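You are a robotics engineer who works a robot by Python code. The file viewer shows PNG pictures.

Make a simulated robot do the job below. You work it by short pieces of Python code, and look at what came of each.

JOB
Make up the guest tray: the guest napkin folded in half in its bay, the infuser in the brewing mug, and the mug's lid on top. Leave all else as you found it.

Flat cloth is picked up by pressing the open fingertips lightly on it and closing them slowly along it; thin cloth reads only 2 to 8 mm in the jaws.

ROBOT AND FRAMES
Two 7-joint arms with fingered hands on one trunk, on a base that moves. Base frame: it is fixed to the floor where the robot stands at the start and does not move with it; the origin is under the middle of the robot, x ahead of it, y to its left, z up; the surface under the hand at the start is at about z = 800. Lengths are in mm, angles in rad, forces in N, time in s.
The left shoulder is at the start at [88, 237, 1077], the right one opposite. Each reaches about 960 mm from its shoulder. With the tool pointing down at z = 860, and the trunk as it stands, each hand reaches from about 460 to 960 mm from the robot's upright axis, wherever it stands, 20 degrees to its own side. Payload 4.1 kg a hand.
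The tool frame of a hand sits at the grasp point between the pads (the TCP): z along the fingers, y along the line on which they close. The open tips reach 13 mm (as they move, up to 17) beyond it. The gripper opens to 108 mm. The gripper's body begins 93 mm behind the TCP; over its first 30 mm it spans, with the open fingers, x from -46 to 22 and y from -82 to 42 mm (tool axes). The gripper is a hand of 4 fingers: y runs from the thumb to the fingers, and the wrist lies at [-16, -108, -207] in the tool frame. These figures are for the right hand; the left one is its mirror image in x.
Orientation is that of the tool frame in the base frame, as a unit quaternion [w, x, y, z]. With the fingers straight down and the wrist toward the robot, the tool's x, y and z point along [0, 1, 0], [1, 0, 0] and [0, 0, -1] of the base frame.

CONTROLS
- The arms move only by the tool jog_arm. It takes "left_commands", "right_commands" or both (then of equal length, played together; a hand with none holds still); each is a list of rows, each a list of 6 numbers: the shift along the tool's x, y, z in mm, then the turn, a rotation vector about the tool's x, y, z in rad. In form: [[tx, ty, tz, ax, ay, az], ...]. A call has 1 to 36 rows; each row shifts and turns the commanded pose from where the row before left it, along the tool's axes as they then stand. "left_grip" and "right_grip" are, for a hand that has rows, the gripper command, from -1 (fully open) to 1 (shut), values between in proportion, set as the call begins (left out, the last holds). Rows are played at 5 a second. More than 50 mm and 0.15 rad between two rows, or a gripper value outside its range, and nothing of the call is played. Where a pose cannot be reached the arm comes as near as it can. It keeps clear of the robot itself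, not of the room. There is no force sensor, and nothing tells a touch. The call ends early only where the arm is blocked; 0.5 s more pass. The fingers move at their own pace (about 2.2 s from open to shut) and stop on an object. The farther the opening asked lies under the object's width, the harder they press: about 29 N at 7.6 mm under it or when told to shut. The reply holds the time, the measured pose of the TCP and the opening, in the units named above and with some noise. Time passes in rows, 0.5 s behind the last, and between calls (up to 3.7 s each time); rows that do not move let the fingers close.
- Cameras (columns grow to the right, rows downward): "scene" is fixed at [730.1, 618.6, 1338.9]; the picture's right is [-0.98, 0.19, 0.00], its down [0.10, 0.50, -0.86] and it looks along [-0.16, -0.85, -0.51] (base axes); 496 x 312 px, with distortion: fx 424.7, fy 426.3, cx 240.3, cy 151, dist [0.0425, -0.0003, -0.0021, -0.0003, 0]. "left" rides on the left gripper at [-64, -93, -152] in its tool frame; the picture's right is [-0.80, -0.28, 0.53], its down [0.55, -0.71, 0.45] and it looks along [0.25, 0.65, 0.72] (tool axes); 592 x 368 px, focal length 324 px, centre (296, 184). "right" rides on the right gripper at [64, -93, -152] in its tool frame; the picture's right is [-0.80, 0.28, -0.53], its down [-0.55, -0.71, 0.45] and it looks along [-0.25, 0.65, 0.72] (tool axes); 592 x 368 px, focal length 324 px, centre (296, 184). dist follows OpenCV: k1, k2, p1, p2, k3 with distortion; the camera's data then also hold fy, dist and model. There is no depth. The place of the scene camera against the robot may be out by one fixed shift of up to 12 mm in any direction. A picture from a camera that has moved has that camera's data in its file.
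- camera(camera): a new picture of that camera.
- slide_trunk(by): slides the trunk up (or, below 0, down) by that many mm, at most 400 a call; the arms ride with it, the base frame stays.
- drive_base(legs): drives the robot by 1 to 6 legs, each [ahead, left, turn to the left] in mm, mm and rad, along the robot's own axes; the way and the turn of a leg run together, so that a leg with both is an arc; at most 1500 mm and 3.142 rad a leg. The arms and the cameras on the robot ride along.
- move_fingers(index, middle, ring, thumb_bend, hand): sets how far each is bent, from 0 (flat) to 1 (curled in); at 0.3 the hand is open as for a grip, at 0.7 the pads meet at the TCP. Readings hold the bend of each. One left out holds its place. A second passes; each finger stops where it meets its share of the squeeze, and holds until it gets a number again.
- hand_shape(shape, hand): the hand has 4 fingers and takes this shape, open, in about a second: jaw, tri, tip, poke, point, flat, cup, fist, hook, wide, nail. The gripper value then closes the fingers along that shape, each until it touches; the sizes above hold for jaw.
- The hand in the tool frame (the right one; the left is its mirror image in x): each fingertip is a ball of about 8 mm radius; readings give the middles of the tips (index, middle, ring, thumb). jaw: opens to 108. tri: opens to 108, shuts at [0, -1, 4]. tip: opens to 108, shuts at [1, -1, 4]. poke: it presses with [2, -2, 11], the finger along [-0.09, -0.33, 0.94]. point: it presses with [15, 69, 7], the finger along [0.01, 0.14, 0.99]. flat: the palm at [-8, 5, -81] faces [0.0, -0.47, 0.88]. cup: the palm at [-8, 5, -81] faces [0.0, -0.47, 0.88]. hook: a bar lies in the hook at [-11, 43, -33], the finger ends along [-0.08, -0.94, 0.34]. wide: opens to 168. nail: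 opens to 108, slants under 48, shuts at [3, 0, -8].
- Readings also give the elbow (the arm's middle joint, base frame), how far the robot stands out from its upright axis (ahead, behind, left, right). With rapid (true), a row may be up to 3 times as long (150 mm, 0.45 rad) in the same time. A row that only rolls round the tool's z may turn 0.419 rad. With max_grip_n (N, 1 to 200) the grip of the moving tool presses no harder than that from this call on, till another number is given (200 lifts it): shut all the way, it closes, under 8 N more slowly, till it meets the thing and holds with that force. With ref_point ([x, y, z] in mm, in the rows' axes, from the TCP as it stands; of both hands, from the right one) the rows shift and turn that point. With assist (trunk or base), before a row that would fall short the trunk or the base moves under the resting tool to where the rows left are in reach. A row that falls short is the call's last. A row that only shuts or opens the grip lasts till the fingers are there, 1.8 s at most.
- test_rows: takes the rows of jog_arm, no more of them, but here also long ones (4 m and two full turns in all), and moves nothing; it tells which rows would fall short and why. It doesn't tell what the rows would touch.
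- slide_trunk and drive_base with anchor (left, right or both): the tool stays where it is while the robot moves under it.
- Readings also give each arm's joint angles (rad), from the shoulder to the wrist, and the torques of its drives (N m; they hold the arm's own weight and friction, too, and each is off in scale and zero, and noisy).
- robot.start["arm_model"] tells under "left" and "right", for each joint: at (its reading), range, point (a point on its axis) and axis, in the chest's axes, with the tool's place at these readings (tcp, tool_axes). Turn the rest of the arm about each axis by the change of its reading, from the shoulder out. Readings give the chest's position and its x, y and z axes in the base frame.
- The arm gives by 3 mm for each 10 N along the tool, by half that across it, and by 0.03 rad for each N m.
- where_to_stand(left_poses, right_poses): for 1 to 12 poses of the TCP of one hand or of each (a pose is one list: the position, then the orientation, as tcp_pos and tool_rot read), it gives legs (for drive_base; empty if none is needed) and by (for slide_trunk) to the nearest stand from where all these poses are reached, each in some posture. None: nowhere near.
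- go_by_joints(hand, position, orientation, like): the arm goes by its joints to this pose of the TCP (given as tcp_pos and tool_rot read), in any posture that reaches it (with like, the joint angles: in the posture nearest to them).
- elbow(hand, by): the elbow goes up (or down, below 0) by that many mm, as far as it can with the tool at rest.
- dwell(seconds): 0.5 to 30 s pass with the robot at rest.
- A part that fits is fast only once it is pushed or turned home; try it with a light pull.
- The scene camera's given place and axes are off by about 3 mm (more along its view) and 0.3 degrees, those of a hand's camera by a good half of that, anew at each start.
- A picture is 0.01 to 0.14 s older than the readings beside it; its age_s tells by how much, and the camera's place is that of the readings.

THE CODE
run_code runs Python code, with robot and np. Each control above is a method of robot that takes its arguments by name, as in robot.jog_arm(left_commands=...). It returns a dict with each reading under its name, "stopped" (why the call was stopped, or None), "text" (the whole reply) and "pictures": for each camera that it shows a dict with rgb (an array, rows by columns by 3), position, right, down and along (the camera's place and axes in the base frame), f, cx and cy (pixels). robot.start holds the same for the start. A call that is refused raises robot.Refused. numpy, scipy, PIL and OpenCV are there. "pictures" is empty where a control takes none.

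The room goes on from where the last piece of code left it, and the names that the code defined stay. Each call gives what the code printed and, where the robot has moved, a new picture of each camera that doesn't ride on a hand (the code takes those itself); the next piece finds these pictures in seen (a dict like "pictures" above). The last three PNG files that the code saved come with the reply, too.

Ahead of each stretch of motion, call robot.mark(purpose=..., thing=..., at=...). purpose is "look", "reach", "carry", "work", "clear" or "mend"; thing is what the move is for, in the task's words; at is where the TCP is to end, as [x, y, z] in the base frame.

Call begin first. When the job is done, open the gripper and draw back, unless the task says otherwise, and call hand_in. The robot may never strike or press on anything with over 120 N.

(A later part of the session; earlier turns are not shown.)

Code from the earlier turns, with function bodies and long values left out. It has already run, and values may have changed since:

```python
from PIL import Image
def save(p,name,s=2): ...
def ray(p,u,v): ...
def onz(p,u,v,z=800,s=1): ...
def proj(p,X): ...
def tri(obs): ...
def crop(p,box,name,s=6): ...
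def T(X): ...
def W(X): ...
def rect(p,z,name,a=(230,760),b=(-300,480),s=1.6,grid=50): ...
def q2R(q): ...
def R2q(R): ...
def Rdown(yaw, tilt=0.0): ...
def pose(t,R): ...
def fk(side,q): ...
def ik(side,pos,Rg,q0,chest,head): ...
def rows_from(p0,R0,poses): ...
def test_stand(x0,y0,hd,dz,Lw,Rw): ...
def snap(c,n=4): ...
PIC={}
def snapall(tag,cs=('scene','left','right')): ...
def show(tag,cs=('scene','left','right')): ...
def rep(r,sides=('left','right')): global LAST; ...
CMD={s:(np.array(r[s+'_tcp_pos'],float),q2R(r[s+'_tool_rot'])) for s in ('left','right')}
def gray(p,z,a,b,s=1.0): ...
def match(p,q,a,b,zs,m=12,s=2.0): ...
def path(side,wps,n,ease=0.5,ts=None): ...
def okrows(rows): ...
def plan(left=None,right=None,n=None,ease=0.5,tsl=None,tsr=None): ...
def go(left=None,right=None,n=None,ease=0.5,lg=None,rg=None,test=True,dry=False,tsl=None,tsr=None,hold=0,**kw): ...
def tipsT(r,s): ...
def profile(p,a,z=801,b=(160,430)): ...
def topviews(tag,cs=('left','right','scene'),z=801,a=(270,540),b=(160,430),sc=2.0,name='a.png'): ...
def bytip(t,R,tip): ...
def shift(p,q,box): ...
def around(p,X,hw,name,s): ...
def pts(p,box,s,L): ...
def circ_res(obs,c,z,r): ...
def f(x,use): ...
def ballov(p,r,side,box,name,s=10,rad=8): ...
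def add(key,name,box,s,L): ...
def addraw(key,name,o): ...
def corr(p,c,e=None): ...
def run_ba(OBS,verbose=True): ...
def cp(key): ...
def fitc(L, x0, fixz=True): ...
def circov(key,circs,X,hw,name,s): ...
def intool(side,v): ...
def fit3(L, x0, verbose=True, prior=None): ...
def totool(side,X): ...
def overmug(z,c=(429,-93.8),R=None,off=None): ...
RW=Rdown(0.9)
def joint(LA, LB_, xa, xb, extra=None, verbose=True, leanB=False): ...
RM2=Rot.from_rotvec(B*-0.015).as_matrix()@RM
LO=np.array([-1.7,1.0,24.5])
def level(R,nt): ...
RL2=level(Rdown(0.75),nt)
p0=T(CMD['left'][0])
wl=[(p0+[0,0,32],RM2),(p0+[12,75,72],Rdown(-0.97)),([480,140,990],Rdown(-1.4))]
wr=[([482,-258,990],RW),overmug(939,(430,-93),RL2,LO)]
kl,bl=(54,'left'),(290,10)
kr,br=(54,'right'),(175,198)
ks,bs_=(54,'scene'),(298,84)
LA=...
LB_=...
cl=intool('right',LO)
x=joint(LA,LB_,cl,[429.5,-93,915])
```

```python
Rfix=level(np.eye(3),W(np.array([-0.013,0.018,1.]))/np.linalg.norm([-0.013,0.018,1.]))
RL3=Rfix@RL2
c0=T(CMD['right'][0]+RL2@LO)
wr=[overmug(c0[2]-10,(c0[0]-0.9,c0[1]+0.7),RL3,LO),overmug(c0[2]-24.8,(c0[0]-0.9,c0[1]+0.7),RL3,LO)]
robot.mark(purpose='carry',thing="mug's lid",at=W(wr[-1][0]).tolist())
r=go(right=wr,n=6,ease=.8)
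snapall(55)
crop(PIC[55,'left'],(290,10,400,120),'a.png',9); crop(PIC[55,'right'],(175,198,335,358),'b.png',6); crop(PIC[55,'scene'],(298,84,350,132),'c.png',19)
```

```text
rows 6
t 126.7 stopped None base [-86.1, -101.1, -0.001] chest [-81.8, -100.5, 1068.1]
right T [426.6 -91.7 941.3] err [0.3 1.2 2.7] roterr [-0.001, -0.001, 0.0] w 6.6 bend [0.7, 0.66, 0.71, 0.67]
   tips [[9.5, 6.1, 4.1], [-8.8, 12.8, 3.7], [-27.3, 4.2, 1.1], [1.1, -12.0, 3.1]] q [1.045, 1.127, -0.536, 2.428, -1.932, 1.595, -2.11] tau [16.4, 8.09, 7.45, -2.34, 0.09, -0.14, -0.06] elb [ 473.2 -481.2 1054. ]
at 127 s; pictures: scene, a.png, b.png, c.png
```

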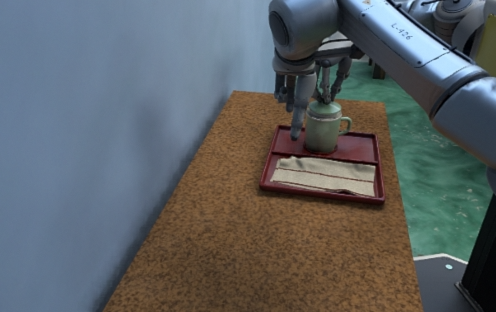

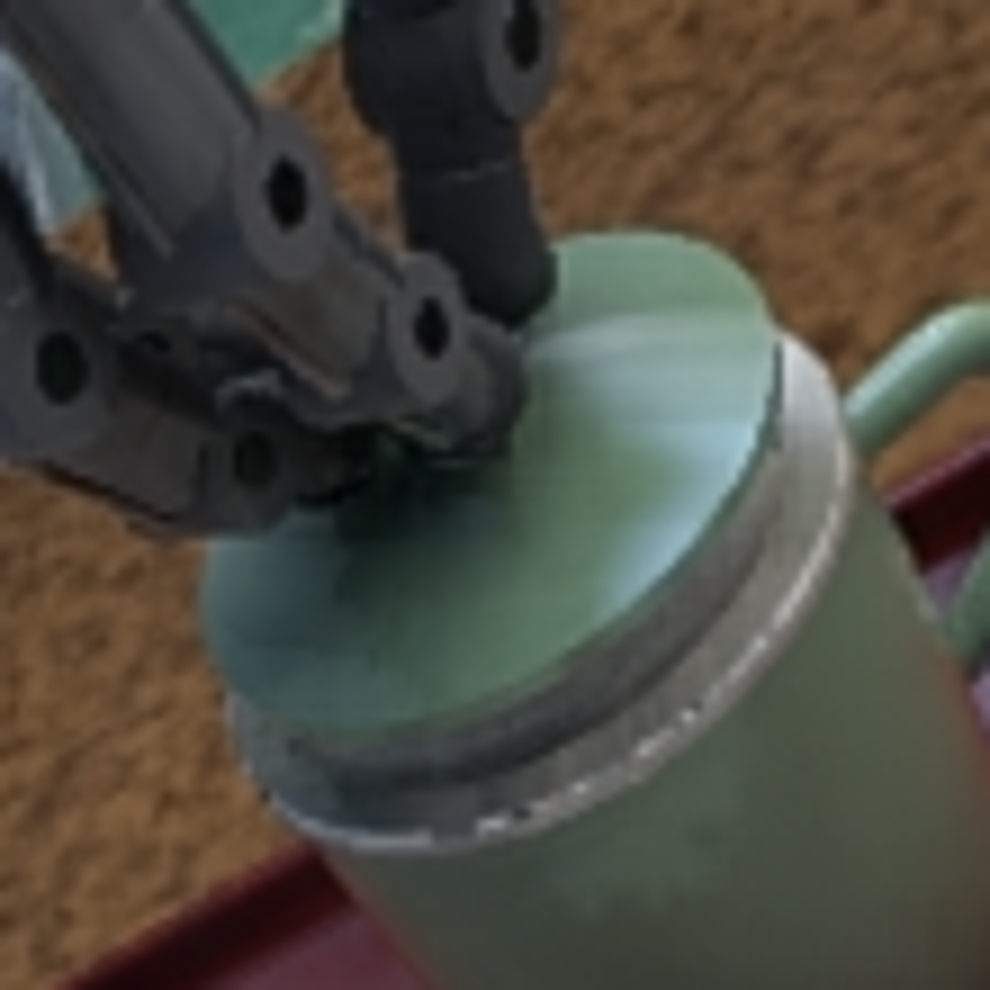

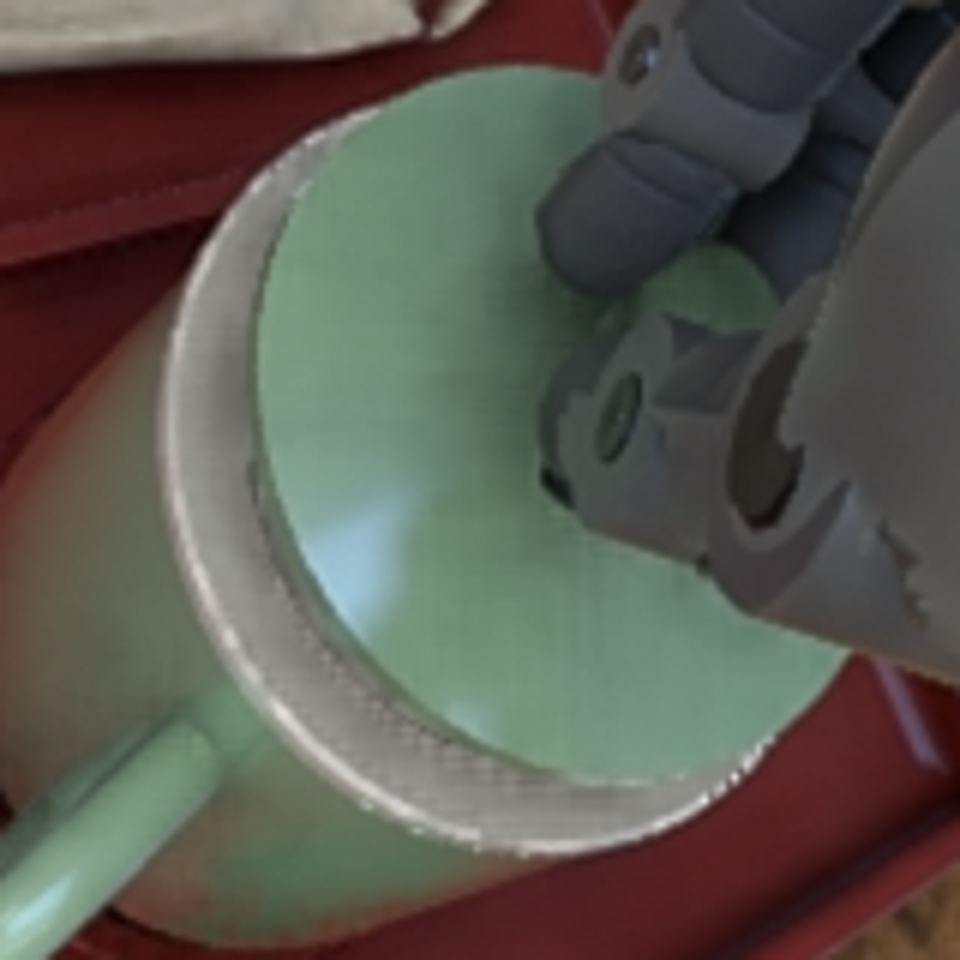

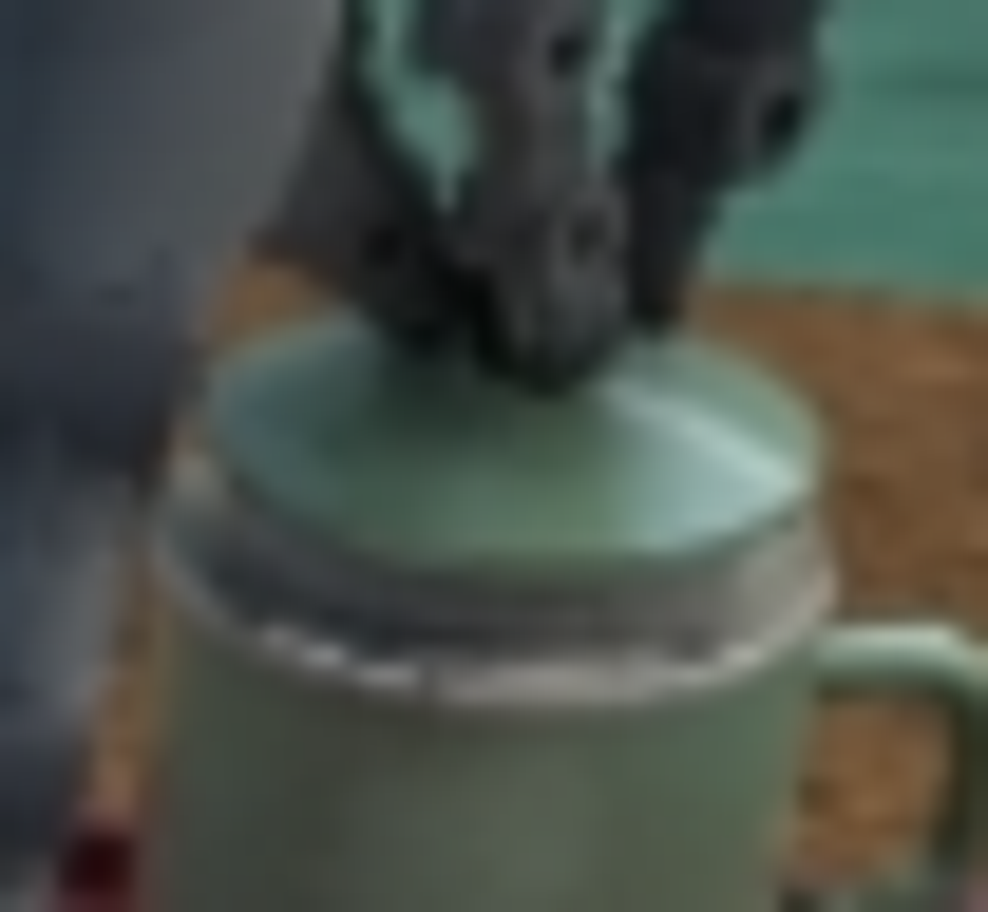

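```python
kl,kr,ks=(55,'left'),(55,'right'),(55,'scene')
LA=[(kl,bl,9,[(565,238),(640,230),(715,246),(762,298),(776,360),(750,460),(680,555),(590,635),(480,700),(370,730),(280,718),(222,670),(201,610),(215,545)],0,38.2),
    (kr,br,6,[(595,74),(520,65),(430,84),(345,141),(285,228),(258,340),(268,460),(315,580),(390,680),(500,752),(620,781),(720,766),(800,716),(848,657)],0,38.2),
    (ks,bs_,19,[(212,415),(270,490),(400,550),(540,568),(680,550),(780,505),(818,450),(770,380)],0,38.2,.7)]
LB_=[(kl,bl,9,[(782,470),(755,560),(690,650),(590,730),(470,775),(380,780)],-11.8,34.2,.7),
     (kl,bl,9,[(800,340),(843,400),(850,490),(820,590),(745,695),(630,790),(500,842),(390,853),(290,820),(235,740)],-13.8,42.4),
     (kr,br,6,[(360,110),(280,158),(210,235),(168,340),(160,450),(185,570),(245,690),(335,783),(440,838),(550,857),(660,833),(750,770)],-13.8,42.4),
     (ks,bs_,19,[(163,540),(230,630),(370,688),(530,706),(680,690),(790,640),(835,570)],-13.8,42.4,.7)]
x=joint(LA,LB_,[430,-93,918],[430,-93,915])
```

```text
A [428.1 -92.1 917.8] lean [0.004, -0.006] +- [0.009, 0.008] B [429.  -92.  914.5] [-0.0, 0.0] A-B [-0.8 -0.1  3.3] +- [0.2 0.2 0.4] rms 0.49
at 127 s; pictures: none, as the robot has not moved
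```

```python
p0=T(CMD['right'][0])
robot.mark(purpose='clear',thing="mug's lid",at=W([440,-240,1040]).tolist())
r=go(right=[(p0+[0,0,2.5],RL3)],n=1,hold=3,rg=0.0)
if LAST['right_gripper_width']>35:
    wr=[(p0+[0,0,40],RL3),([440,-240,1040],Rdown(0.75))]
    wl=[([455,215,1030],Rdown(-1.35))]
    r=go(left=wl,right=wr,n=9,ease=.7,lg=-1,rg=-1)
snapall(56); show(56)
```

```text
rows 1
t 128.0 stopped None base [-86.1, -101.1, -0.001] chest [-81.4, -100.7, 1068.0]
right T [426.8 -90.8 943. ] err [0.6 2.2 1.9] roterr [-0.001, -0.001, 0.0] w 38.4 bend [0.55, 0.54, 0.57, 0.55]
   tips [[8.5, 26.5, 3.5], [-9.2, 29.5, 3.7], [-26.7, 26.9, 0.2], [-2.1, -28.0, 2.7]] q [1.049, 1.127, -0.534, 2.426, -1.929, 1.599, -2.11] tau [17.47, 8.38, 8.85, -2.07, -0.09, -0.59, 0.0] elb [ 473.6 -480.9 1050.4]
rows 9
t 131.0 stopped None base [-86.1, -101.1, -0.001] chest [-82.5, -100.5, 1068.5]
left T [ 454.4  216.3 1030.4] err [-0.6  1.3  0.4] roterr [-0.001, -0.003, 0.001] w 106.6 bend [0.31, 0.3, 0.95, 0.12]
   tips [[-8.9, 61.5, 4.2], [9.2, 61.3, 3.9], [27.6, -7.2, -60.1], [7.2, -61.2, 1.2]] q [1.4, 1.009, -0.801, 1.775, 2.107, -1.438, -0.59] tau [22.8, 8.93, 9.98, -1.97, -0.4, 0.41, -0.09] elb [ 146.7  455.7 1128.9]
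right T [ 440.4 -238.7 1041.4] err [0.4 1.3 1.4] roterr [0.002, -0.0, -0.007] w 105.2 bend [0.32, 0.3, 0.3, 0.31]
   tips [[7.8, 56.3, 5.0], [-8.9, 60.6, 4.1], [-27.6, 61.5, 0.6], [-6.8, -61.0, 1.9]] q [0.555, 1.574, 0.15, 2.274, -1.433, 1.497, -2.571] tau [10.68, 13.89, 8.3, -3.23, 0.21, -0.75, 0.07] elb [ 347.7 -626.4 1111. ]
at 131 s; pictures: scene, scene.png, left.png, right.png
```

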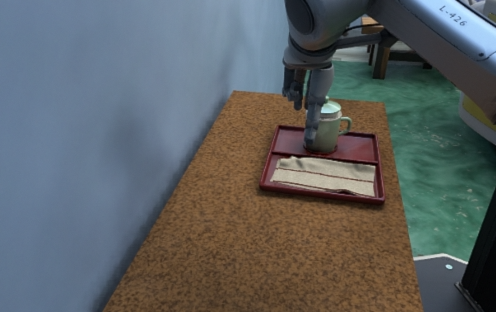

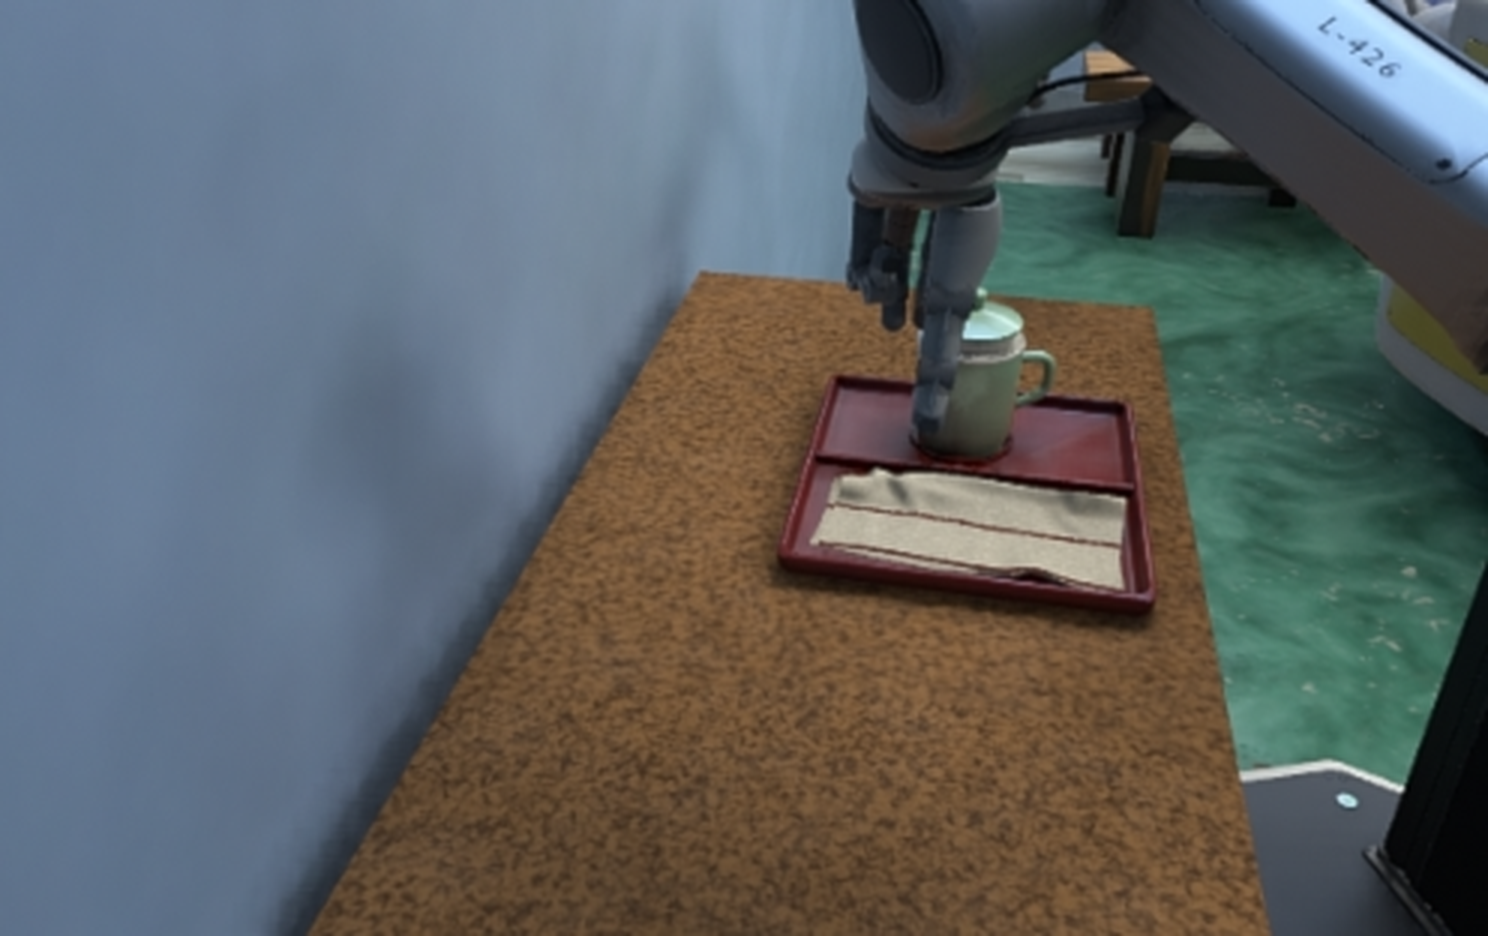

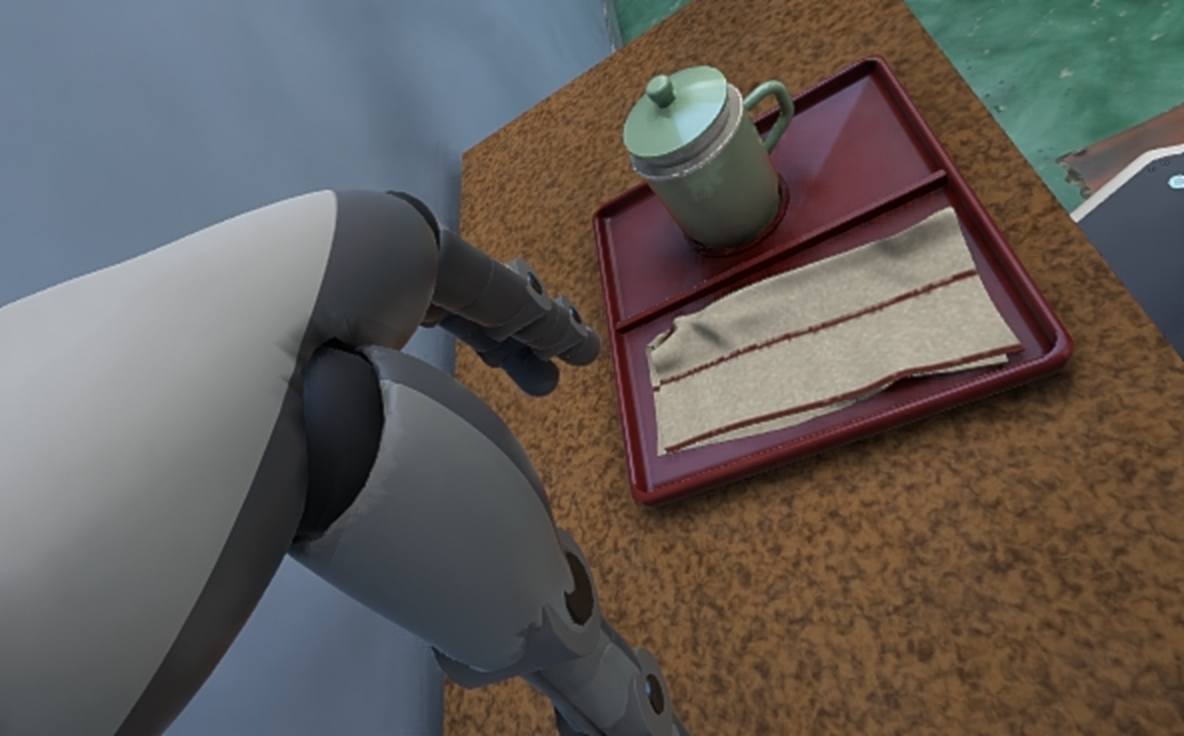

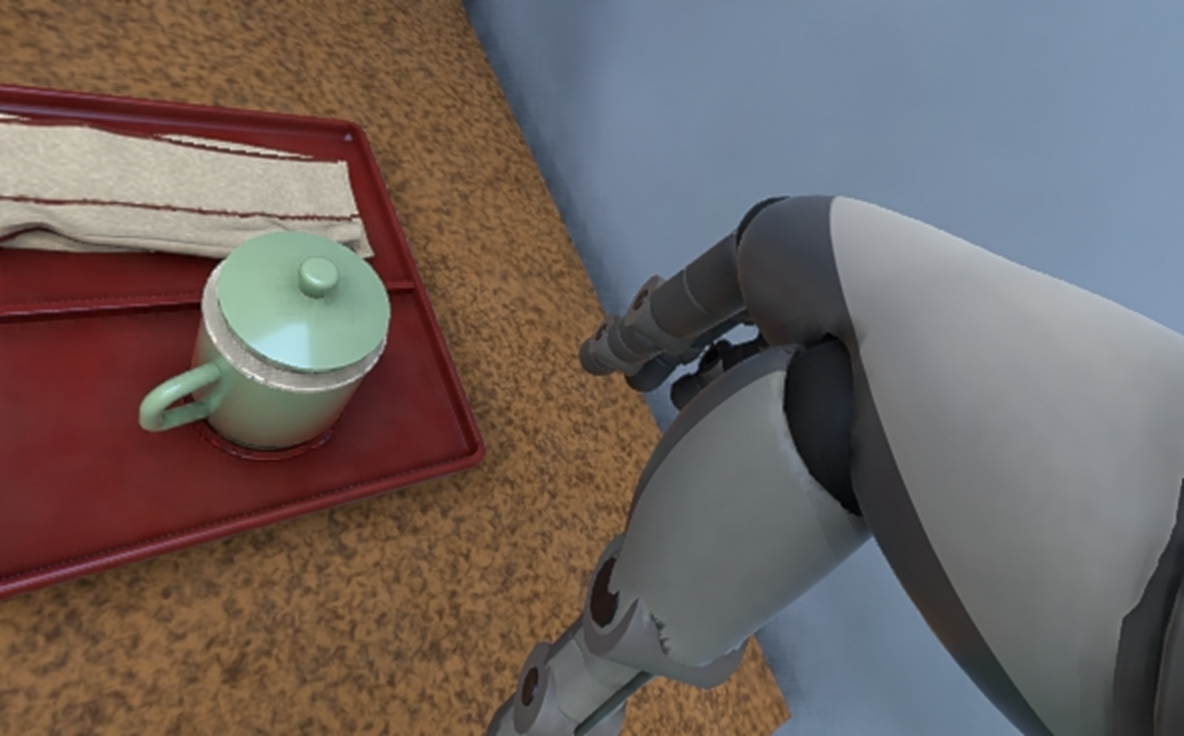

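```python
a=rect(cp((54,'left')),811,None,(270,570),(-60,140),2.6); b=rect(cp((54,'right')),811,None,(270,570),(-60,140),2.6); c=rect(cp((56,'scene')),811,None,(270,570),(-60,140),2.6)
Image.fromarray(np.hstack([a,b,c])).save('a.png')
ims=[np.array(Image.fromarray(PIC[t,'scene']['rgb']).crop((200,70,420,230)).resize((770,560),Image.BICUBIC)) for t in (0,56)]
Image.fromarray(np.hstack(ims)).save('b.png')
Lq=cp((54,'left'))
P={k:T(onz(Lq,u,v,811,2)) for k,(u,v) in dict(top_far=(692,540),bot_far=(683,545),top_near=(1160,413),bot_near=(1139,428)).items()}
print(P, np.linalg.norm(P['top_far']-P['bot_far']), np.linalg.norm(P['top_near']-P['bot_near']))
X,e=tri([(Lq,1037,232,2),(cp((54,'right')),8,471,2)]); print('near fold peak',T(X),e)
```

```text
{'top_far': array([523.9,  83.7, 811. ]), 'bot_far': array([529.8,  84.5, 811. ]), 'top_near': array([309. , 102.8, 811. ]), 'bot_near': array([318.5, 105.8, 811. ])} 5.93966242134213 9.92517456661947
near fold peak [307.5   3.8 825.4] [2.3, 2.3]
at 131 s; pictures: a.png, b.png
```

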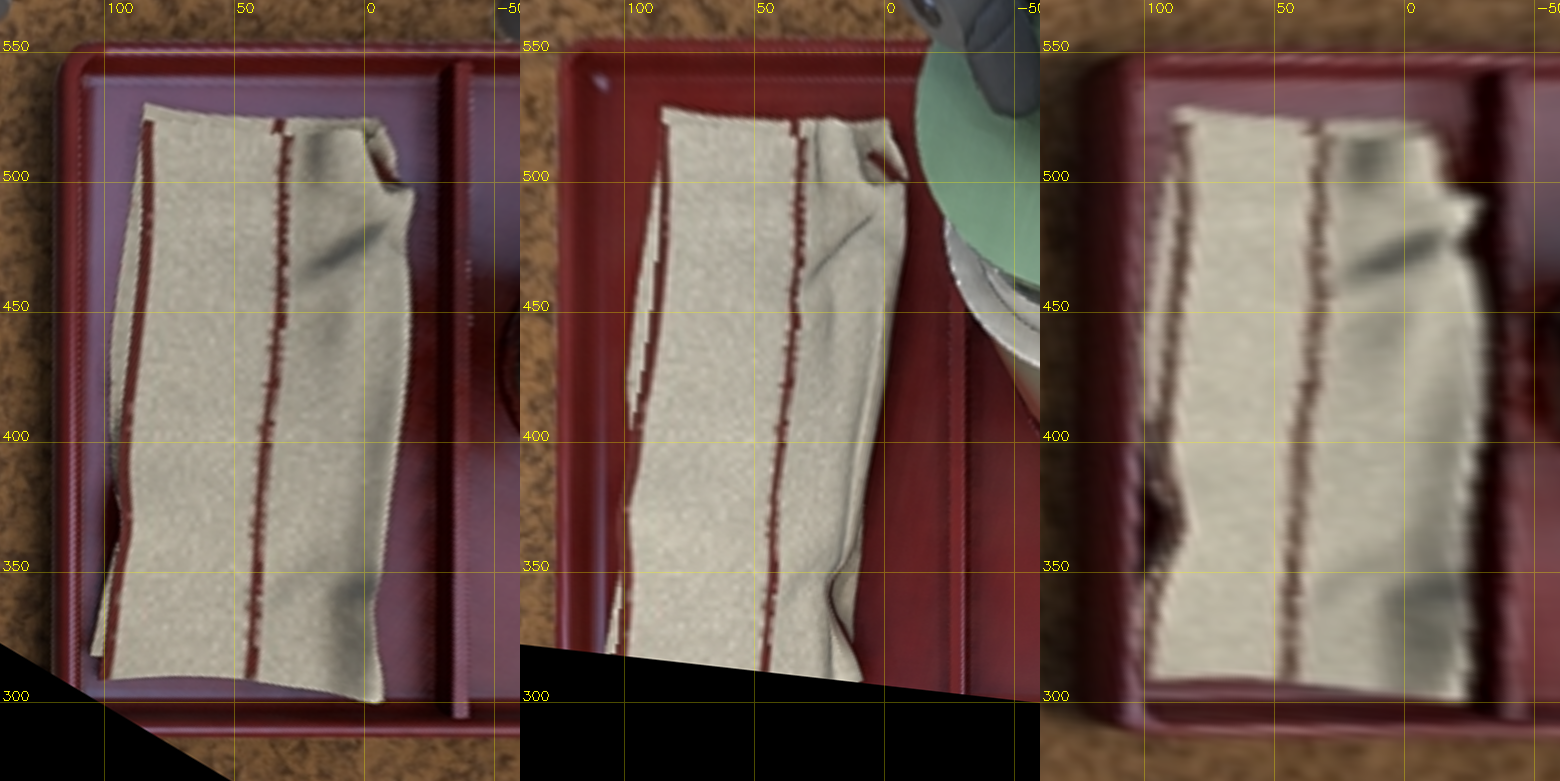

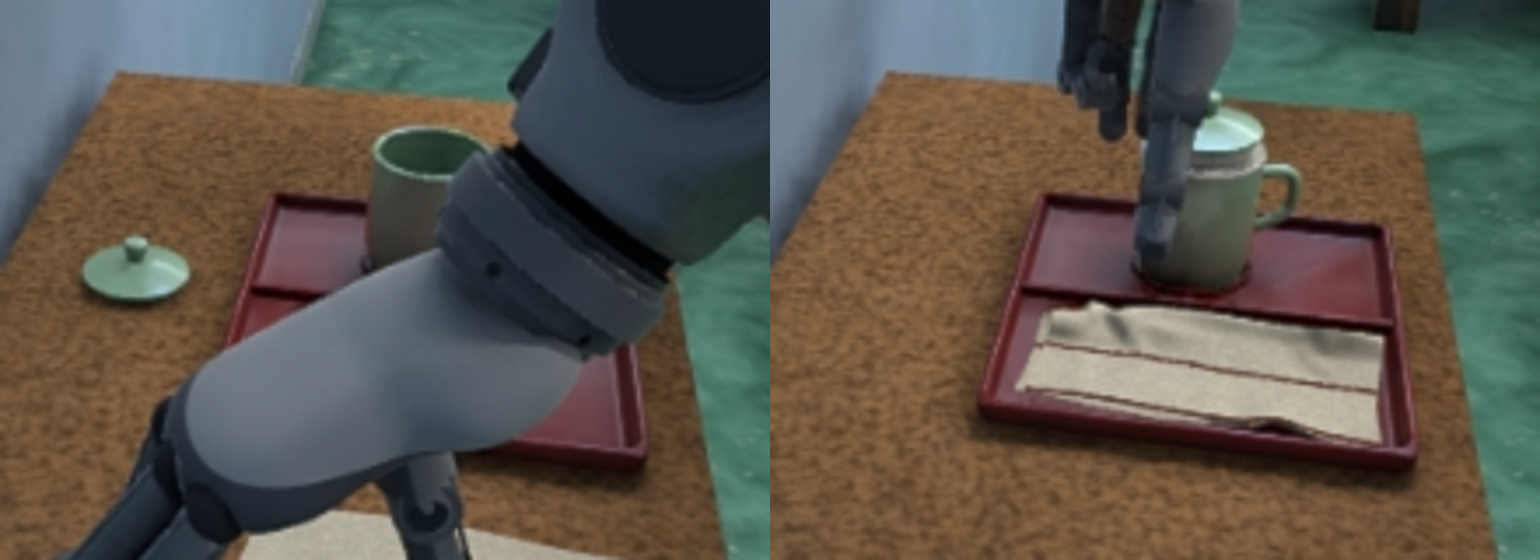

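Request:
hand_in()

```text
Handed in.
```

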